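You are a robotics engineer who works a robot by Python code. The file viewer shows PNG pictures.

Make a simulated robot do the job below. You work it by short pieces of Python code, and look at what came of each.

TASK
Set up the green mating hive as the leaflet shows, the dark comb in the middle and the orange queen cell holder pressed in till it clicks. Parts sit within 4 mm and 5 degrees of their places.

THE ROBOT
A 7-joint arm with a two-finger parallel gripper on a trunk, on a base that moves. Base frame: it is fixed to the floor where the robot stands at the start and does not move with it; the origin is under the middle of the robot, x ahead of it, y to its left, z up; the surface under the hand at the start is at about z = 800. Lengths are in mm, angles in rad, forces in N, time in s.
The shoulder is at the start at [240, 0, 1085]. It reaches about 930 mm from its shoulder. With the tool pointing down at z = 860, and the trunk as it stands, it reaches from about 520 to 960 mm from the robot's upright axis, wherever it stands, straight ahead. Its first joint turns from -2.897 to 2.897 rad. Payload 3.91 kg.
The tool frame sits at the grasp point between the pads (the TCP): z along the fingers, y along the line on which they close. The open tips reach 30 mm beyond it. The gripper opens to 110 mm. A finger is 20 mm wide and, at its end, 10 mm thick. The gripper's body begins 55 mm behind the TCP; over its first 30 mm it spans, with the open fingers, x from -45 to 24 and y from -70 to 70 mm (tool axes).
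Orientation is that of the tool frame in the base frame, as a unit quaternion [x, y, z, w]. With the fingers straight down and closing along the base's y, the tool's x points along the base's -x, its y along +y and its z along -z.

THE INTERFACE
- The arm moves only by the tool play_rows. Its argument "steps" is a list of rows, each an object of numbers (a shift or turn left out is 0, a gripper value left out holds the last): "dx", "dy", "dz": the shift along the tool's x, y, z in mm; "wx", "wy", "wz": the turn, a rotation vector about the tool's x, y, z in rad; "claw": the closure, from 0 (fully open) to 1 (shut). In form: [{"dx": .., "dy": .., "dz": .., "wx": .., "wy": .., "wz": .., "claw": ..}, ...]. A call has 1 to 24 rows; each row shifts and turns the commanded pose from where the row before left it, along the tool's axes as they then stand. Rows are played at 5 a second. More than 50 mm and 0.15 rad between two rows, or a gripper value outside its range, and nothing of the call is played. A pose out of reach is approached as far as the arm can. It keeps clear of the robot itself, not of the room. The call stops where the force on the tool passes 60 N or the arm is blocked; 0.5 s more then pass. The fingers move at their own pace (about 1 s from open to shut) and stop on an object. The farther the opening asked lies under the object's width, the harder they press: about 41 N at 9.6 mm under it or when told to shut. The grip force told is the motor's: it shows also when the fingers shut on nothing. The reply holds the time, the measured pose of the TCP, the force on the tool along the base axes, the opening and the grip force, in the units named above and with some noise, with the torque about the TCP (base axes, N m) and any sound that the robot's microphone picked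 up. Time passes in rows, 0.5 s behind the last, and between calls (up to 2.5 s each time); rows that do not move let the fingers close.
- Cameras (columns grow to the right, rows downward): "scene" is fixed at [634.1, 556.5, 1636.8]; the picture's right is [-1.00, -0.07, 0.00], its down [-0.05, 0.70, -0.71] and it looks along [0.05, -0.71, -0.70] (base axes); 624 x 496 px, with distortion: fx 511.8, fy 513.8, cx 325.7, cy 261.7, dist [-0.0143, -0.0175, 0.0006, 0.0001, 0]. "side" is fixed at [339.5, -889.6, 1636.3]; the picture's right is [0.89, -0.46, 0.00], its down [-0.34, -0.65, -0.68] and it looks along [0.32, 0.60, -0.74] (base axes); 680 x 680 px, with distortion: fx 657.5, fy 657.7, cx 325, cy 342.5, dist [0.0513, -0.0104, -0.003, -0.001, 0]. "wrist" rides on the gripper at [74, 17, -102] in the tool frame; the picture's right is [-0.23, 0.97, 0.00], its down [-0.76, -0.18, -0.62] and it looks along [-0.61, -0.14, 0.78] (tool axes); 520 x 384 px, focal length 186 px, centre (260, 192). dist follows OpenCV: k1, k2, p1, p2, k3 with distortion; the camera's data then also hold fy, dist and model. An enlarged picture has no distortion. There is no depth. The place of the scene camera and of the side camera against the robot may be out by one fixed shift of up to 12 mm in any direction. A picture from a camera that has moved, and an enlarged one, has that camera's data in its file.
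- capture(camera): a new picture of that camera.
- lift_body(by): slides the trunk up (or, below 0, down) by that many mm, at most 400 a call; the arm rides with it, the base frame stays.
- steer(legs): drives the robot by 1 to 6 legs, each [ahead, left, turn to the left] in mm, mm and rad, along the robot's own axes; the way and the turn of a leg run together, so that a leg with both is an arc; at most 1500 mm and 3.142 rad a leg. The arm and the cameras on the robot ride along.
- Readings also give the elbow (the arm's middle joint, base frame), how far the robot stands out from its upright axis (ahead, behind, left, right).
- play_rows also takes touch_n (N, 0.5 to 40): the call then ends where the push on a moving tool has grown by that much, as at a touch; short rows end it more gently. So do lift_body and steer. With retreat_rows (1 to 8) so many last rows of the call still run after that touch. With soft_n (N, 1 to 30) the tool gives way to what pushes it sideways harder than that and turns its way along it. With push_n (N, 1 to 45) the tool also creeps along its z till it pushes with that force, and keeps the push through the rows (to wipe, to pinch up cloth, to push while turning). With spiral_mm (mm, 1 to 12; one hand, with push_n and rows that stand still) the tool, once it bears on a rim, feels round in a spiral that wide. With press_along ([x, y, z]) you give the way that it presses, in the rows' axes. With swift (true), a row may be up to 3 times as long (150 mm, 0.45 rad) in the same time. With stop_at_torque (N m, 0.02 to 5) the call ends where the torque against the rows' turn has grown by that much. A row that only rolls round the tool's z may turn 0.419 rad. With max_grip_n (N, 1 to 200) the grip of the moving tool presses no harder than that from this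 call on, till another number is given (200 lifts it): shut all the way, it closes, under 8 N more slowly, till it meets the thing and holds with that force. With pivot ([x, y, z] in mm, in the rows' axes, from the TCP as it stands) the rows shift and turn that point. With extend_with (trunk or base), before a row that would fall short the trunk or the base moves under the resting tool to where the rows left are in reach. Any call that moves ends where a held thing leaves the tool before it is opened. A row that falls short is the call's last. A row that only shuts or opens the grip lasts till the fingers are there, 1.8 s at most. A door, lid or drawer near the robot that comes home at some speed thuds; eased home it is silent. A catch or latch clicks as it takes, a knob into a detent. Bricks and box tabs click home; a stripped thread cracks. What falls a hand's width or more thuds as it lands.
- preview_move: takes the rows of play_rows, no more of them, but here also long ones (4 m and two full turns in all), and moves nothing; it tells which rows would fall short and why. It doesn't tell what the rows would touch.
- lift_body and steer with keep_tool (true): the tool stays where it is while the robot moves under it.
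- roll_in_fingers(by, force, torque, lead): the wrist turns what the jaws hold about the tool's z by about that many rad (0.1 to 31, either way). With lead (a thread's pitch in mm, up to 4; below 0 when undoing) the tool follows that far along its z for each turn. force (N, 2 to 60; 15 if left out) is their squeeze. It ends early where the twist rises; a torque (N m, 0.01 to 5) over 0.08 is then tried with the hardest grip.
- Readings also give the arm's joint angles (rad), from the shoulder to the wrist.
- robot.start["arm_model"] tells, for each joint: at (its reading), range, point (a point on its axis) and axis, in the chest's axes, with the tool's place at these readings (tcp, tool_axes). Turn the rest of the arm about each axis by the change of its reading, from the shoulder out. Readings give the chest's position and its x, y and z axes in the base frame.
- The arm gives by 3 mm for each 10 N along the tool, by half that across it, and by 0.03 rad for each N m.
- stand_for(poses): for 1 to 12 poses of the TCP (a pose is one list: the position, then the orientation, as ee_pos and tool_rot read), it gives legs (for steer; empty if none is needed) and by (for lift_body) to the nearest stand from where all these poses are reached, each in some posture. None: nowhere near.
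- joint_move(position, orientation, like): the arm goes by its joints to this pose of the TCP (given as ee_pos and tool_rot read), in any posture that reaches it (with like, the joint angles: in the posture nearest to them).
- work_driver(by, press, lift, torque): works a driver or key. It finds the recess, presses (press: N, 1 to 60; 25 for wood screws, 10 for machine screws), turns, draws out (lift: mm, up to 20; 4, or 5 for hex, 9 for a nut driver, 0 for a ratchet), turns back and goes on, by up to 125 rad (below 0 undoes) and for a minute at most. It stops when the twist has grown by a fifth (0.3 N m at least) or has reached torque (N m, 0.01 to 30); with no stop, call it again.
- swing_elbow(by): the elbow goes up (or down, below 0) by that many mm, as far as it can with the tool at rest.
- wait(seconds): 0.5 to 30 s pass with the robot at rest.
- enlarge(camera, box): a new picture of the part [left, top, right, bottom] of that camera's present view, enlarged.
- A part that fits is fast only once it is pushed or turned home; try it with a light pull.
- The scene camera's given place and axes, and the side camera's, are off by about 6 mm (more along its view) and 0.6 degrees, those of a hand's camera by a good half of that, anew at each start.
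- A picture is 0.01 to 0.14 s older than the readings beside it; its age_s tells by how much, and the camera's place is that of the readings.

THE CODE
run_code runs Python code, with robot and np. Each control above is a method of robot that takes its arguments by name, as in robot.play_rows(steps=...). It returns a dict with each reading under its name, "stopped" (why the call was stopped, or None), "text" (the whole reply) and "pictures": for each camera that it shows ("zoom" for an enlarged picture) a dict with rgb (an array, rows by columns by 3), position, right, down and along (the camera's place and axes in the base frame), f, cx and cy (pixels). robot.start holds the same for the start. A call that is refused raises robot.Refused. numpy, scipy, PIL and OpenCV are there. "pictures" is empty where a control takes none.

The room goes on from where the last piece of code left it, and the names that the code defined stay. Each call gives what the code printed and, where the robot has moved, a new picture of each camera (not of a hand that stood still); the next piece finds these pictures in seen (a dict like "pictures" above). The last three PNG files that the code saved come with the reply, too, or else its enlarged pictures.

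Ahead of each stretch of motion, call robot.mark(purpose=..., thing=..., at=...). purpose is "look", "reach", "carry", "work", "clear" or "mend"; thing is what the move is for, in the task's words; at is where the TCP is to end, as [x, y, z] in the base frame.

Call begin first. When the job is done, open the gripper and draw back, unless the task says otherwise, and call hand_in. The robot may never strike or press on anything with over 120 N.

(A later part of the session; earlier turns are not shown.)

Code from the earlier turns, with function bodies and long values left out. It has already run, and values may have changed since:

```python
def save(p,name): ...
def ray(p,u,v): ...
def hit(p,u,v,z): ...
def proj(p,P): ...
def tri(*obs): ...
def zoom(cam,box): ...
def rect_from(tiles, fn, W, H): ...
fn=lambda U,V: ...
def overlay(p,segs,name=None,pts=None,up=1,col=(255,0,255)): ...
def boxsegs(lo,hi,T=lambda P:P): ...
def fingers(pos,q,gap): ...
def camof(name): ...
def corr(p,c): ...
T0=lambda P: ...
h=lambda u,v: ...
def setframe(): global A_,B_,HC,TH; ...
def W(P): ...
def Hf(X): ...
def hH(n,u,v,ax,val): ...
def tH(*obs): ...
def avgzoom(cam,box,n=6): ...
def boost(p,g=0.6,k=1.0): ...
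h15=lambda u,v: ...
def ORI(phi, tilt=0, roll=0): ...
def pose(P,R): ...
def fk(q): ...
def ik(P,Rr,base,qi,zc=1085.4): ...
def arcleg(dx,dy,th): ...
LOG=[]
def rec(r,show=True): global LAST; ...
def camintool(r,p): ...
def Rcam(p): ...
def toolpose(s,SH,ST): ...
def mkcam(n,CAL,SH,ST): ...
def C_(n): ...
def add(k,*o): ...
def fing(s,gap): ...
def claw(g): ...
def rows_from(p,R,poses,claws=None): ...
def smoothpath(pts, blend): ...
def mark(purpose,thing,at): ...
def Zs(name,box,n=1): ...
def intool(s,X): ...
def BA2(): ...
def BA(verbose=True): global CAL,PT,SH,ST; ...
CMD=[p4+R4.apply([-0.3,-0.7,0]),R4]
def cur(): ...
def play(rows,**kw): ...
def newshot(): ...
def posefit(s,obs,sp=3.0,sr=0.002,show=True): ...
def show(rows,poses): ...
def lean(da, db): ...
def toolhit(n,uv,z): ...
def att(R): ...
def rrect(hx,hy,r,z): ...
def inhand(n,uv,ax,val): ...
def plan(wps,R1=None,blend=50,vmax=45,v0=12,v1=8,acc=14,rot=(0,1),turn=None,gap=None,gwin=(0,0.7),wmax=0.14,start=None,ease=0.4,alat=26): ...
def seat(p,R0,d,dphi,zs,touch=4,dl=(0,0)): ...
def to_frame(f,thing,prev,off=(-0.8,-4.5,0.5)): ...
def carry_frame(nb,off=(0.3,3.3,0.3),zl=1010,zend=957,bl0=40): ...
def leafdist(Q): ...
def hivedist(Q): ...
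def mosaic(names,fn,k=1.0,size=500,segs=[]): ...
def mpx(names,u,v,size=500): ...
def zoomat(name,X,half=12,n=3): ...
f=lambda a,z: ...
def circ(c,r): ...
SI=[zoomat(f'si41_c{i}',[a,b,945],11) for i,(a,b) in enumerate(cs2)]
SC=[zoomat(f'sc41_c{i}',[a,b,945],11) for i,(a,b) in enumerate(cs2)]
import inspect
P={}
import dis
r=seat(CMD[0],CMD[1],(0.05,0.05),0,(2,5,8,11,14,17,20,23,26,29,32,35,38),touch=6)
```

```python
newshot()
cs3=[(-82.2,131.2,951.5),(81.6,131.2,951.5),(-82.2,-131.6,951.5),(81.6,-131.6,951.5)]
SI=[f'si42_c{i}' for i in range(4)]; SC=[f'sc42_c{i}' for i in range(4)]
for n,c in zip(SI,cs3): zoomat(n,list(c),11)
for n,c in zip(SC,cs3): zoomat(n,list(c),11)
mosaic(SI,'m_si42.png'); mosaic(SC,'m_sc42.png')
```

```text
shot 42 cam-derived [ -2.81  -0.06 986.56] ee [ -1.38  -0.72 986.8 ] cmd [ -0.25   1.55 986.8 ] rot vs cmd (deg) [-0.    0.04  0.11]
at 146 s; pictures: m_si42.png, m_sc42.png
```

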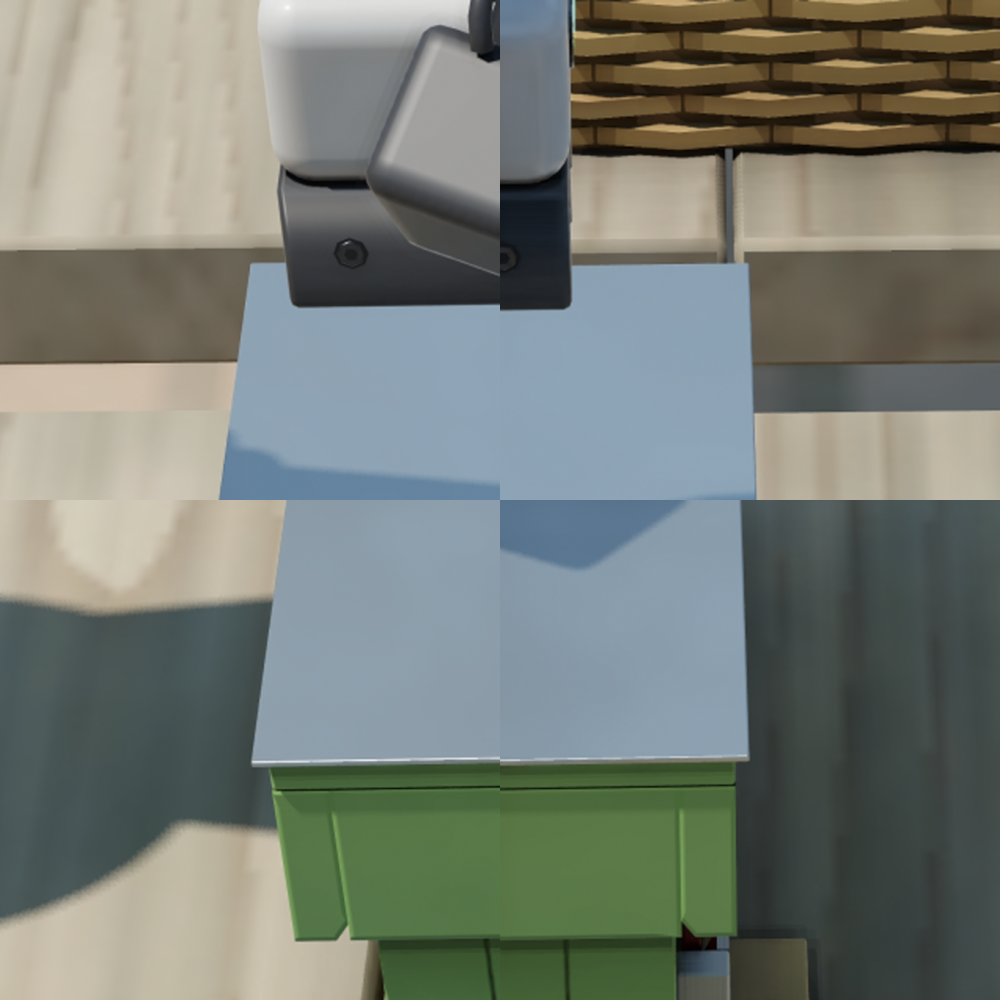

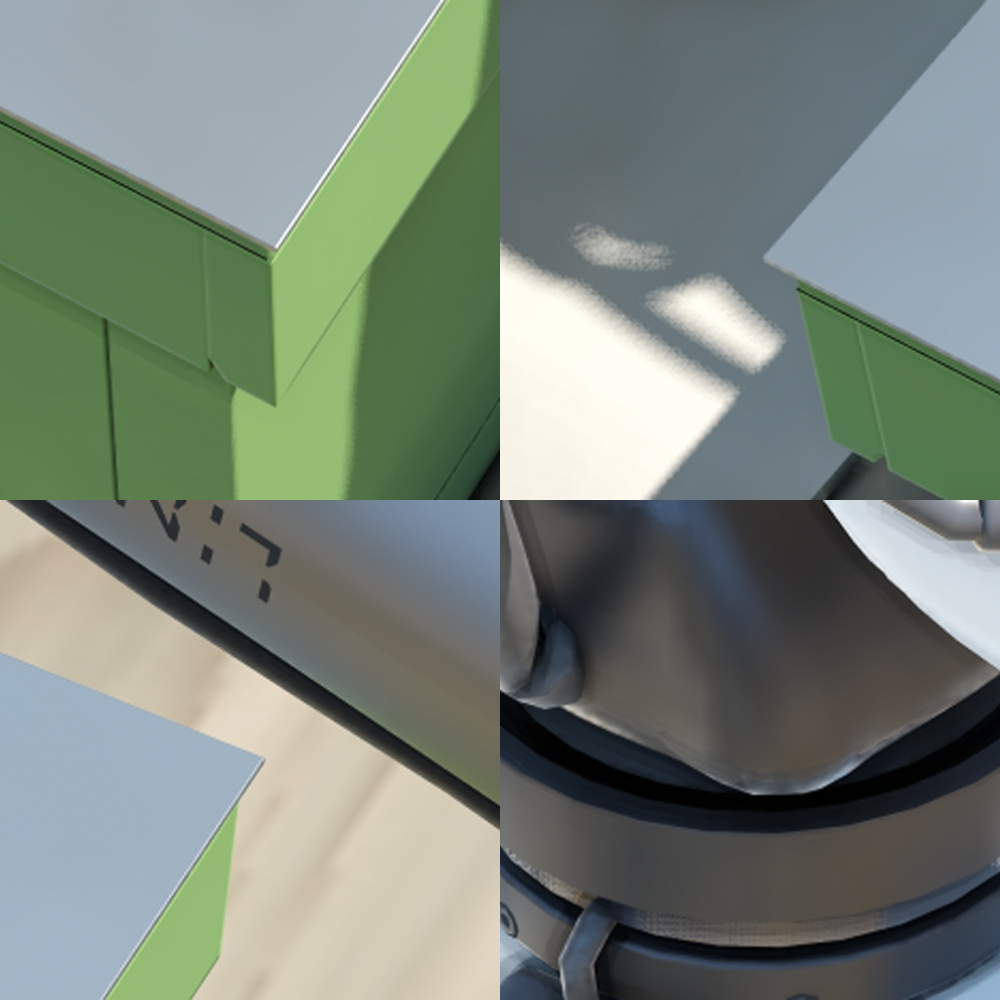

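```python
P={}
P['c01']=tH(mpx(SI,250,263),mpx(SC,276,248))
P['c11']=tH(mpx(SI,748,264),mpx(SC,763,258))
P['c00']=tH(mpx(SI,252,762),mpx(SC,263,760))
for k,v in P.items(): print(k,v)
print('c10',hH(*mpx(SI,749,757),'b',-131.7))
r=robot.wait(seconds=0.6); print(r['ft_force'],r['torque'],Hf(r['ee_pos']))
```

```text
c01 (array([-83.25, 130.14, 951.28]), array([0.14, 0.14]))
c11 (array([ 80.62, 130.52, 950.91]), array([0.19, 0.19]))
c00 (array([ -82.75, -132.73,  951.23]), array([0.03, 0.03]))
c10 [  81.11 -131.7   950.36]
[-0.1, 0.1, -2.4] [-0.1, -0.05, -0.02] [ -1.29  -0.68 986.8 ]
at 147 s; pictures: scene, wrist, side
```

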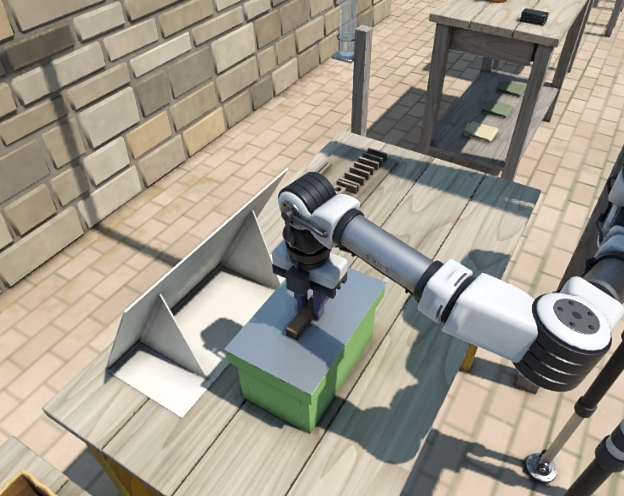

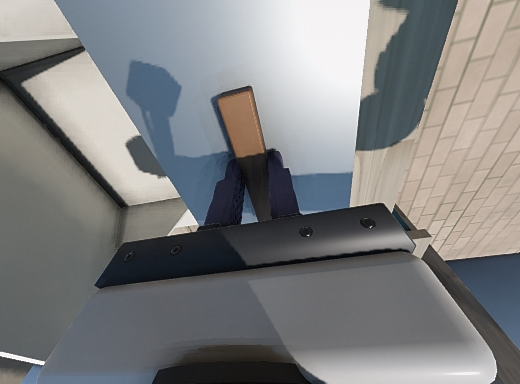

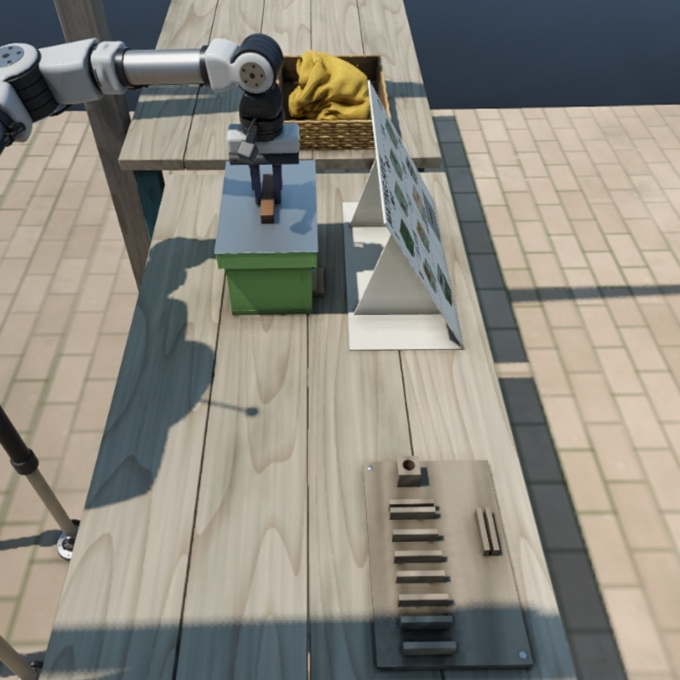

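```python
for nm,(u,v) in dict(line_l=(280,789),line_r=(730,786),skirt_l=(300,940),skirt_r=(730,939)).items():
    print(nm,hH(*mpx(SI,u,v),'b',-129.7))
print('sc skirt corner',hH(*mpx(SC,275,406),'b',127.2), 'line',hH(*mpx(SC,268,259),'b',127.2))
print(type(LOG),len(LOG))
for l in LOG[-6:]:
    try: print({k:l[k] for k in ('clock','ee_pos','ft_force')})
    except Exception as e: print(str(l)[:200])
import glob,os
print([f for f in sorted(glob.glob('*.png'),key=os.path.getmtime) if 'leaf' in f or 'rect' in f])
```

```text
line_l [ -79.95 -129.7   943.77]
line_r [  78.4 -129.7  943.5]
skirt_l [ -80.43 -129.7   915.71]
skirt_r [  78.14 -129.7   915.03]
sc skirt corner [-80.43 127.2  914.26] line [-80.2  127.2  942.52]
<class 'list'> 53
{'clock': 133.1, 'ee_pos': [654.1, -72.0, 1000.0], 'ft_force': [-0.4, -0.5, 0.4]}
{'clock': 134.8, 'ee_pos': [547.3, -18.7, 999.1], 'ft_force': [0.4, -0.2, 0.9]}
{'clock': 137.8, 'ee_pos': [452.3, -227.7, 893.3], 'ft_force': [-0.2, 0.5, -0.4]}
{'clock': 140.3, 'ee_pos': [449.2, -228.1, 870.6], 'ft_force': [0.4, 0.2, -0.3]}
{'clock': 144.3, 'ee_pos': [697.8, -0.5, 1001.2], 'ft_force': [0.6, 0.1, -3.1]}
{'clock': 146.4, 'ee_pos': [696.8, -1.8, 986.8], 'ft_force': [0.0, -0.3, -2.4]}
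['leaf.png']
at 147 s; pictures: none, as the robot has not moved
```

View leaf.png

```text
The path leaf.png is not an absolute path, it should start with `/`. Maybe you meant /leaf.png?
```

```python
print(os.getcwd()); print(sorted(glob.glob('*.png'),key=os.path.getmtime)[:40])
from PIL import Image
im=Image.open('leaf.png'); print(im.size); im.save('leaf_again.png')
```

```text
/workdir/runs/start0
['t0.png', 't1.png', 't2.png', 't3.png', 'leaf.png', 'c.png', 'a.png', 'b.png', 'm_si42.png', 'm_sc42.png']
(1654, 1153)
at 147 s; pictures: leaf_again.png
```

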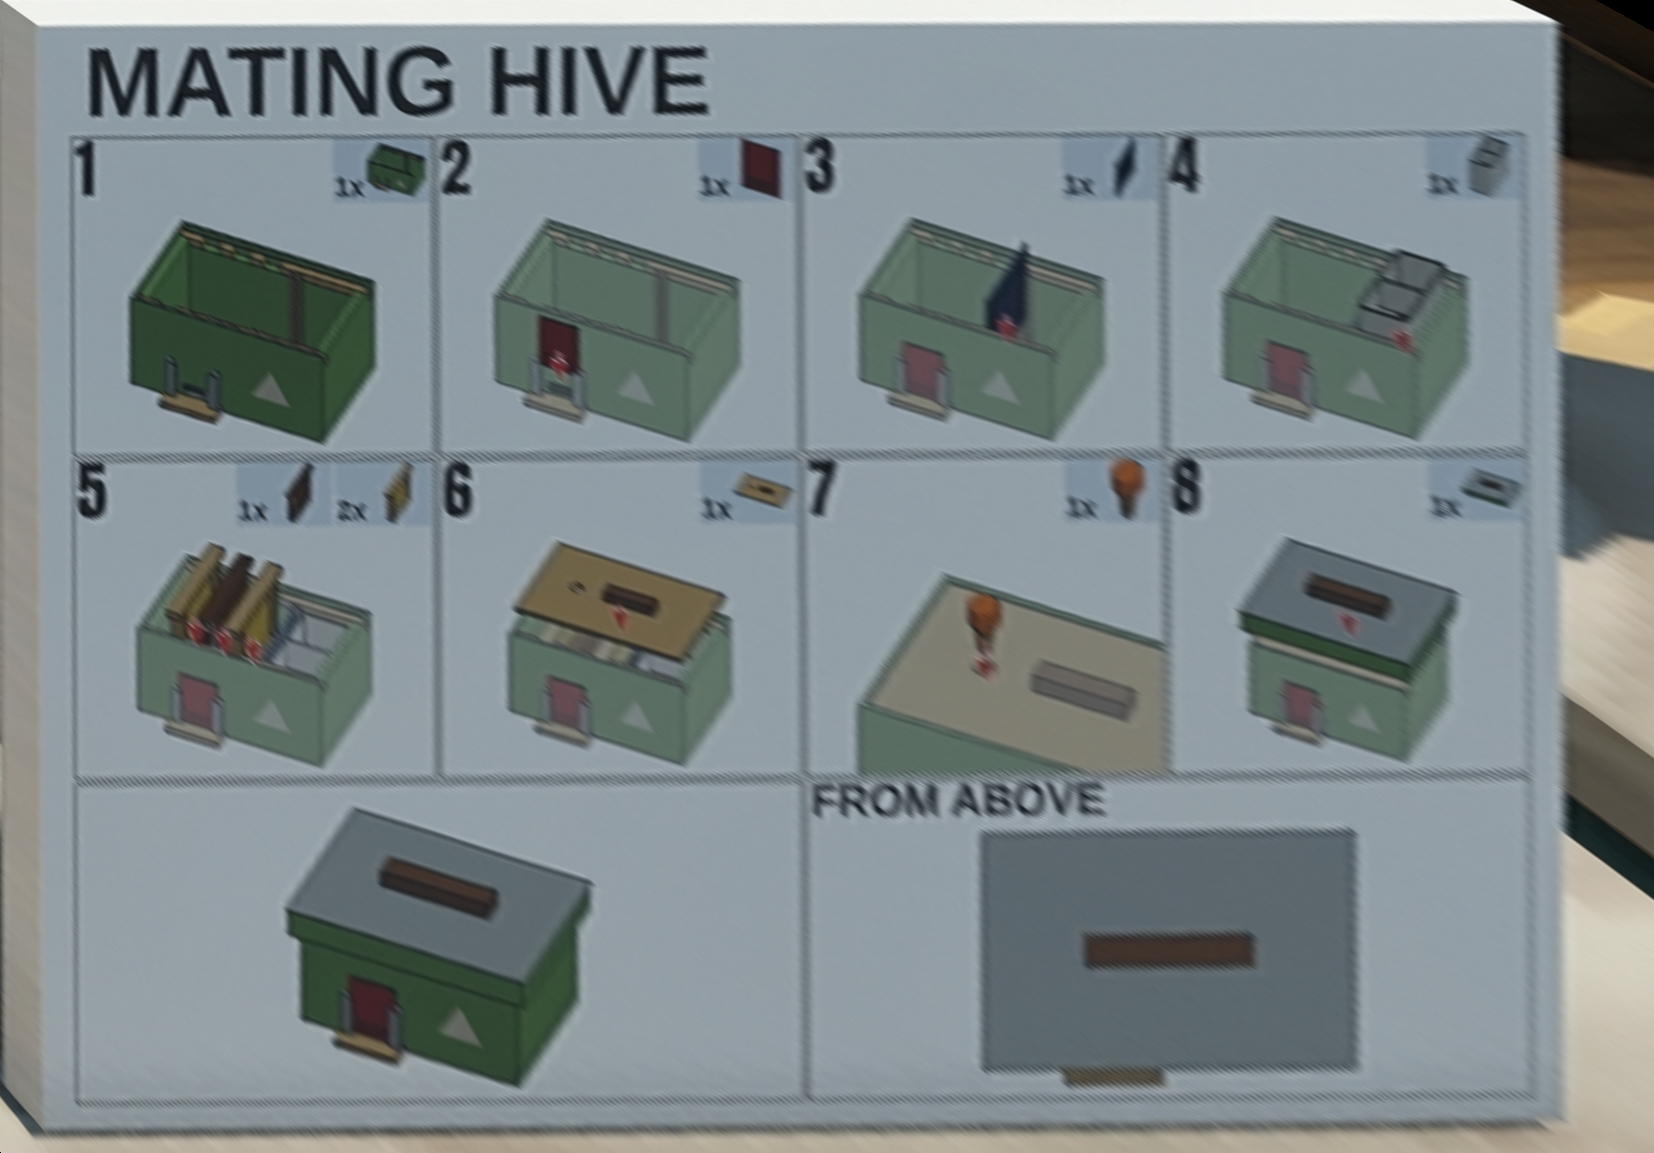

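```python
im=Image.open('leaf.png')
a=im.crop((110,200,410,460)).resize((1200,1040),Image.BICUBIC); a.save('lf1.png')
b=im.crop((270,790,610,1100)).resize((1360,1240),Image.BICUBIC); b.save('lf9.png')
```

```text
at 147 s; pictures: lf1.png, lf9.png
```

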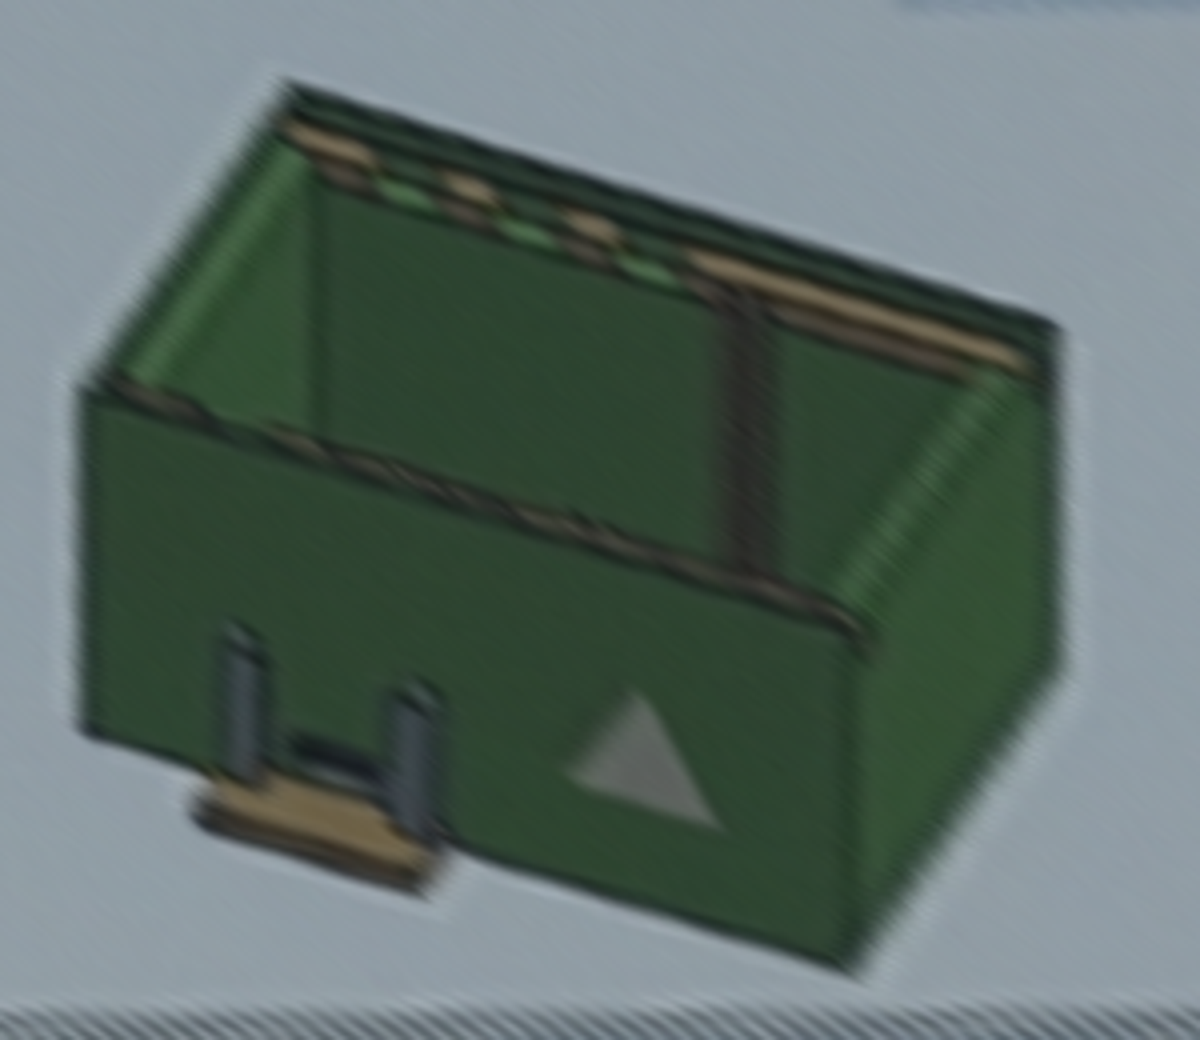

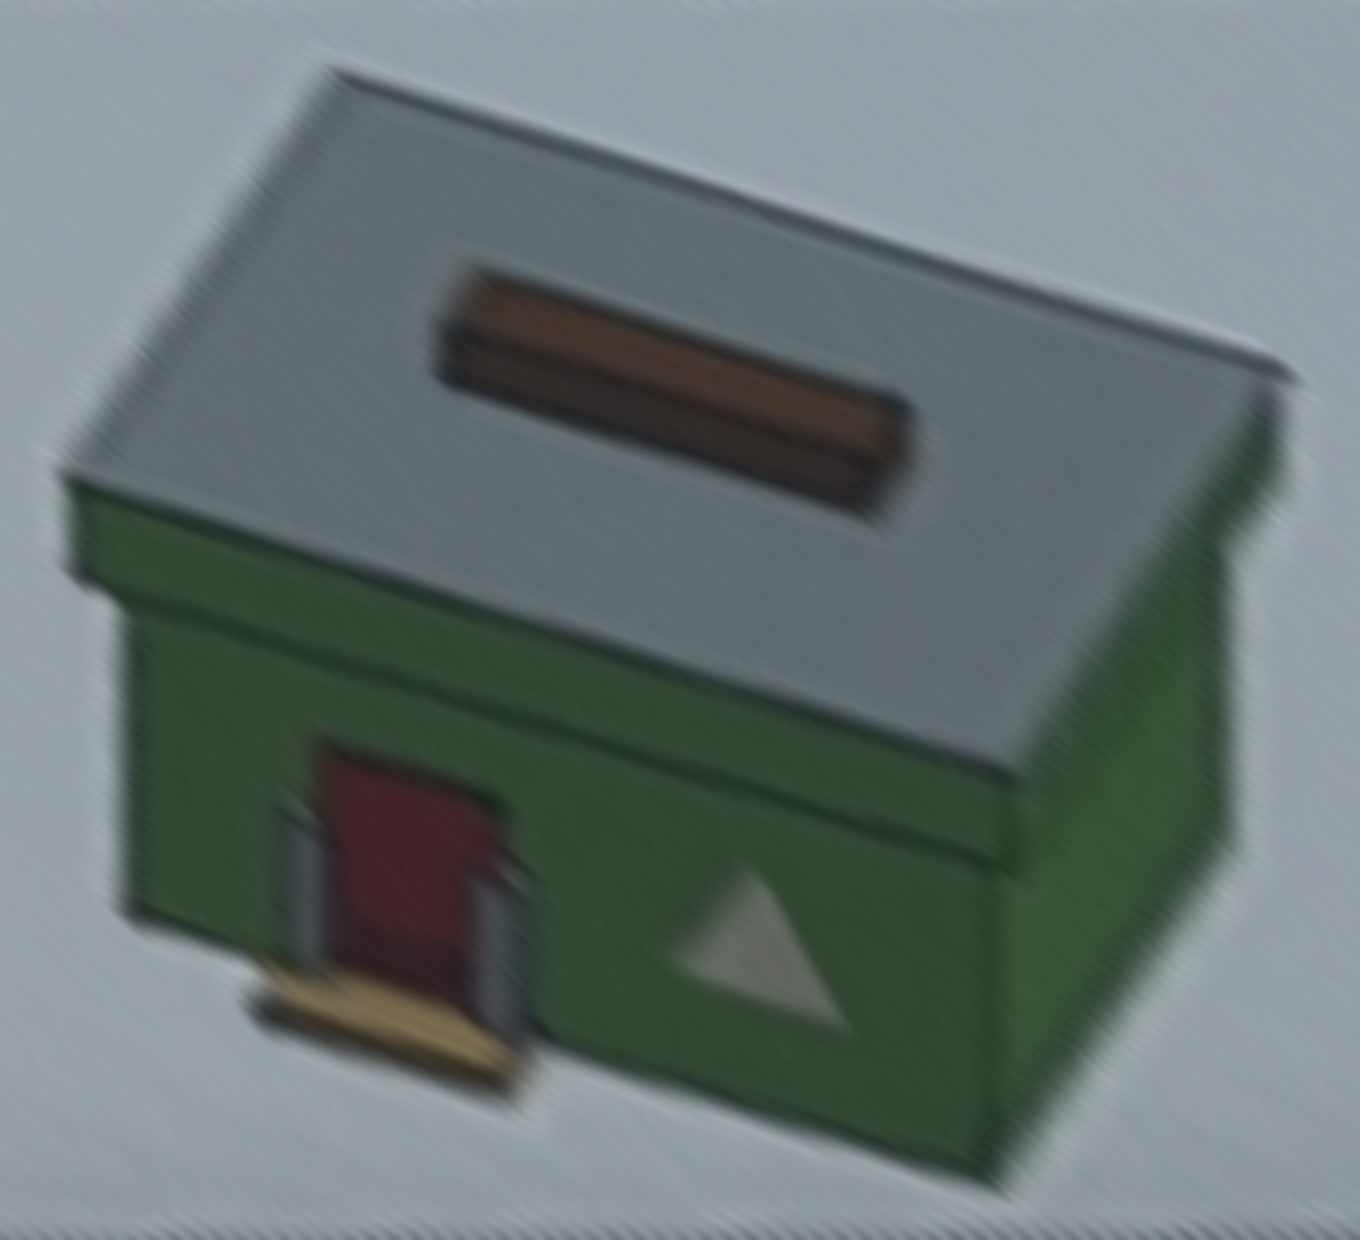

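```python
end=(-110,0,1090)
mark('clear','roof',end)
r=play([dict(claw=claw(45))])
rows,poses=plan([(-0.25,1.55,1050),end],gap=110,gwin=(0.3,1.0))
for x in rows: print({k:round(v,2) for k,v in x.items()})
pv=robot.preview_move(steps=rows); print(pv['text'][:300])
assert not r['stopped']
ok=all(abs(Hf(p[0])[2]-1040)<60 for p in poses) if isinstance(poses[0],(tuple,list)) else True
print(ok, [np.round(Hf(p[0]),1) for p in poses])
if ok: r=play(rows)
```

```text
t 148.5 H [ -1.61  -2.06 986.1 ] phi 269.89 lean(a,b) deg [-0.06 -0.1 ] F(abz) [-1.12  0.01 -0.6 ] gap 44.4 grip 0.0 stopped None
  cmd [ -0.25   1.55 986.8 ]
{'dx': 0.0, 'dy': 0.09, 'dz': -16.96, 'wx': 0.0, 'wy': 0.0, 'wz': 0.0}
{'dx': 0.09, 'dy': 6.02, 'dz': -27.99, 'wx': 0.0, 'wy': 0.0, 'wz': 0.0}
{'dx': 0.33, 'dy': 23.4, 'dz': -26.85, 'wx': 0.0, 'wy': 0.0, 'wz': 0.0, 'claw': 0.0}
{'dx': 0.42, 'dy': 29.45, 'dz': -12.89, 'wx': 0.0, 'wy': 0.0, 'wz': 0.0, 'claw': 0.0}
{'dx': 0.33, 'dy': 23.61, 'dz': -8.6, 'wx': 0.0, 'wy': 0.0, 'wz': 0.0, 'claw': 0.0}
{'dx': 0.24, 'dy': 16.93, 'dz': -6.17, 'wx': 0.0, 'wy': 0.0, 'wz': 0.0, 'claw': 0.0}
{'dx': 0.14, 'dy': 10.25, 'dz': -3.74, 'wx': 0.0, 'wy': 0.0, 'wz': 0.0, 'claw': 0.0}
every row is in reach
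True [array([  -0.3,    1.5, 1003.8]), array([  -6.4,    1.5, 1031.7]), array([ -29.8,    1.1, 1058.6]), array([ -59.2,    0.7, 1071.5]), array([ -82.8,    0.4, 1080.1]), array([ -99.7,    0.1, 1086.3]), array([-110.,   -0., 1090.])]
t 150.3 H [-111.4    -1.05 1090.5 ] phi 269.89 lean(a,b) deg [-0.06 -0.1 ] F(abz) [ 0.18 -0.36  1.  ] gap 109.9 grip 0.0 stopped None
  cmd [-110.   -0. 1090.]
at 150 s; pictures: scene, wrist, side
```

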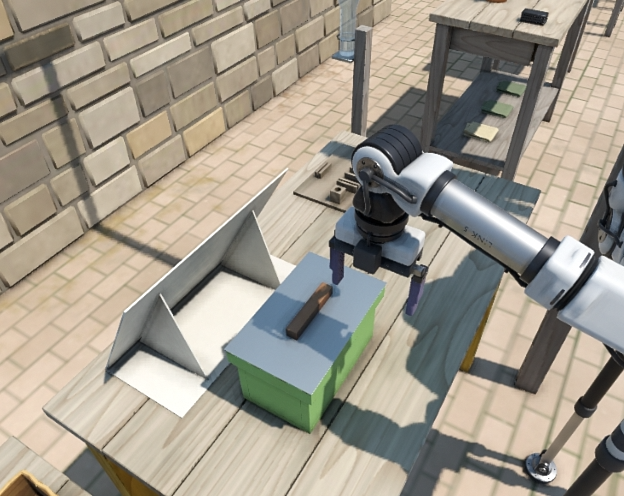

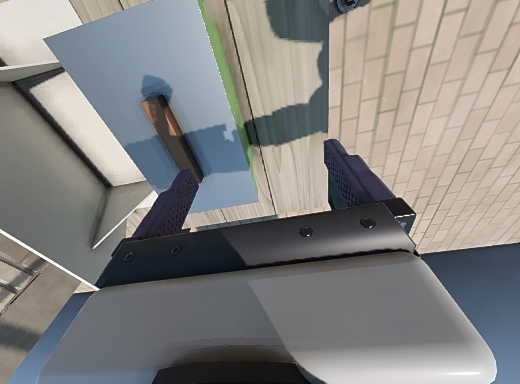

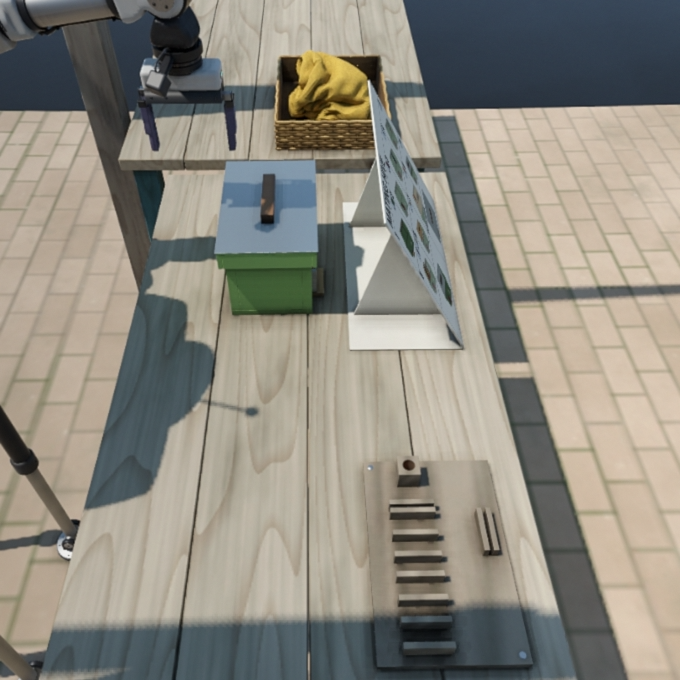

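```python
newshot()
SI=[f'si43_c{i}' for i in range(4)]; SC=[f'sc43_c{i}' for i in range(4)]
for n,c in zip(SI,cs3): zoomat(n,list(c),11)
for n,c in zip(SC,cs3): zoomat(n,list(c),11)
mosaic(SI,'m_si43.png'); mosaic(SC,'m_sc43.png')
z=robot.enlarge(camera='side',box=[195,140,375,320])
Image.fromarray(z['pictures']['zoom']['rgb']).save('final_side.png')
```

```text
shot 43 cam-derived [-113.44    0.1  1089.34] ee [-111.4    -1.05 1090.5 ] cmd [-110.   -0. 1090.] rot vs cmd (deg) [ 0.08  0.04 -0.06]
at 150 s; pictures: m_si43.png, m_sc43.png, final_side.png
```

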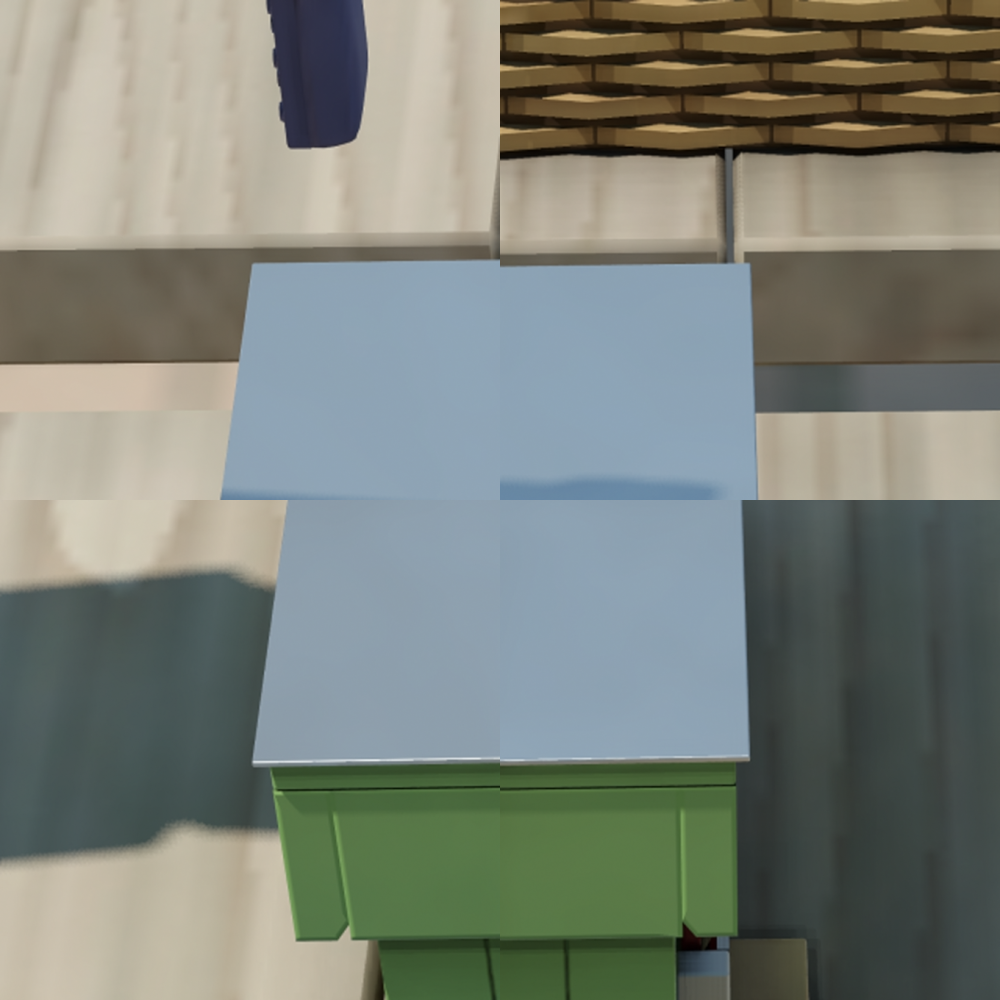

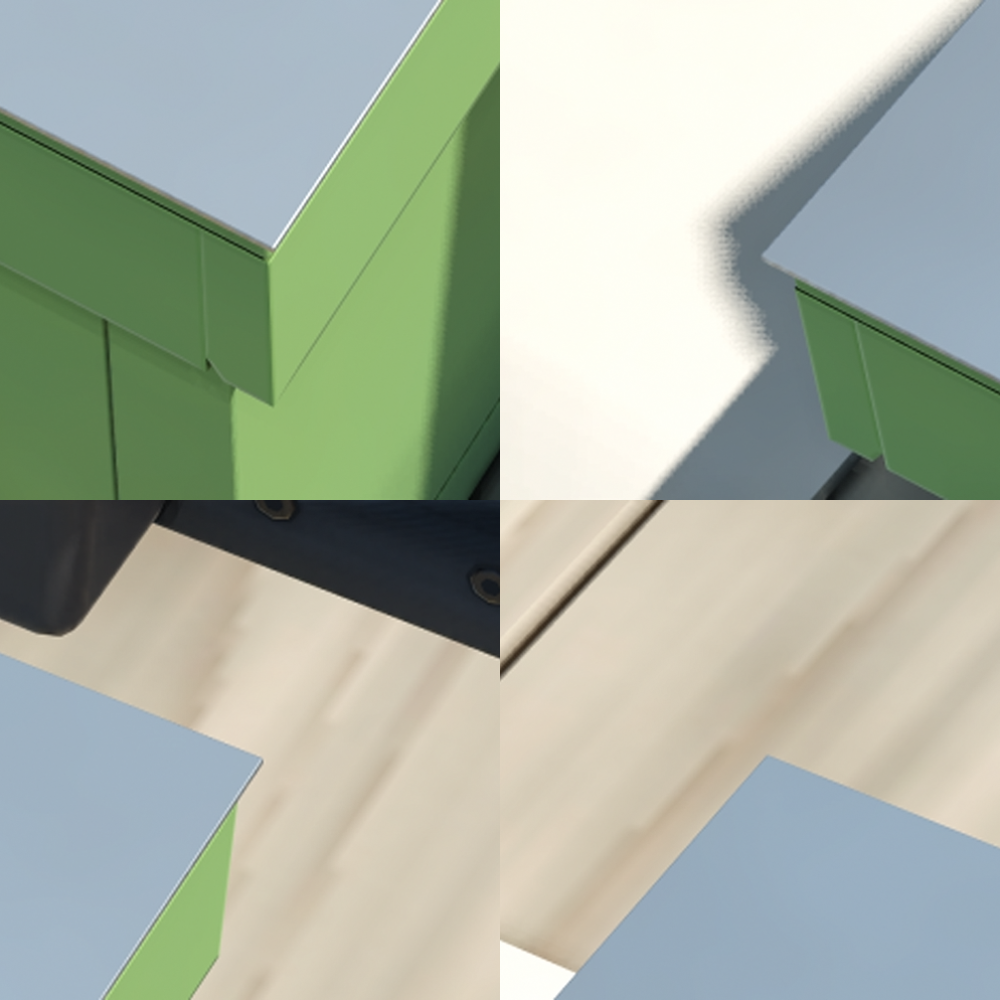

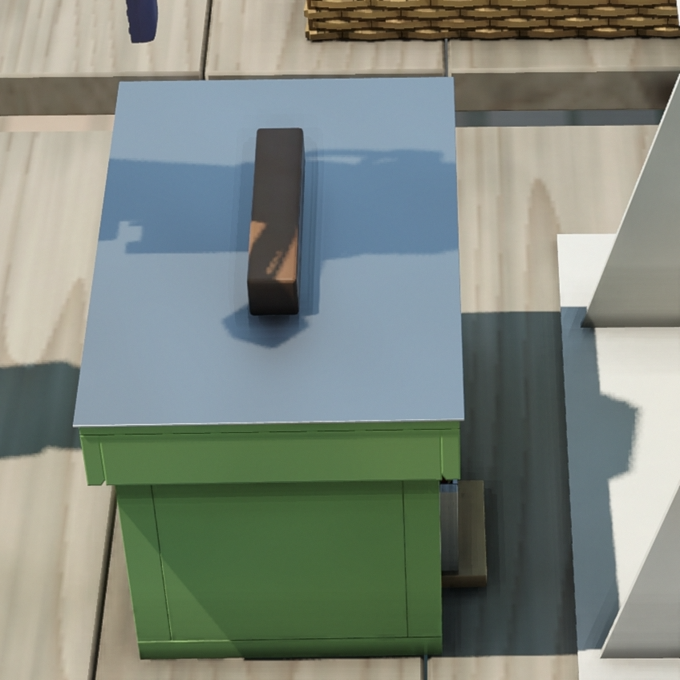

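```python
P={}
P['c01']=tH(mpx(SI,252,263),mpx(SC,273,248))
P['c11']=tH(mpx(SI,750,264),mpx(SC,761,256))
P['c00']=tH(mpx(SI,253,762),mpx(SC,263,760))
P['c10']=tH(mpx(SI,750,757),mpx(SC,767,755))
for k,v in P.items(): print(k,v)
print('centre',np.mean([v[0] for v in P.values()],0))
```

```text
c01 (array([-82.96, 130.25, 951.2 ]), array([0.13, 0.13]))
c11 (array([ 80.94, 130.44, 950.95]), array([0.18, 0.18]))
c00 (array([ -82.68, -132.74,  951.21]), array([0.1, 0.1]))
c10 (array([  81.25, -132.69,  951.17]), array([0.01, 0.01]))
centre [ -0.86  -1.18 951.13]
at 150 s; pictures: none, as the robot has not moved
```

Request:
hand_in()

```text
Handed in.
```

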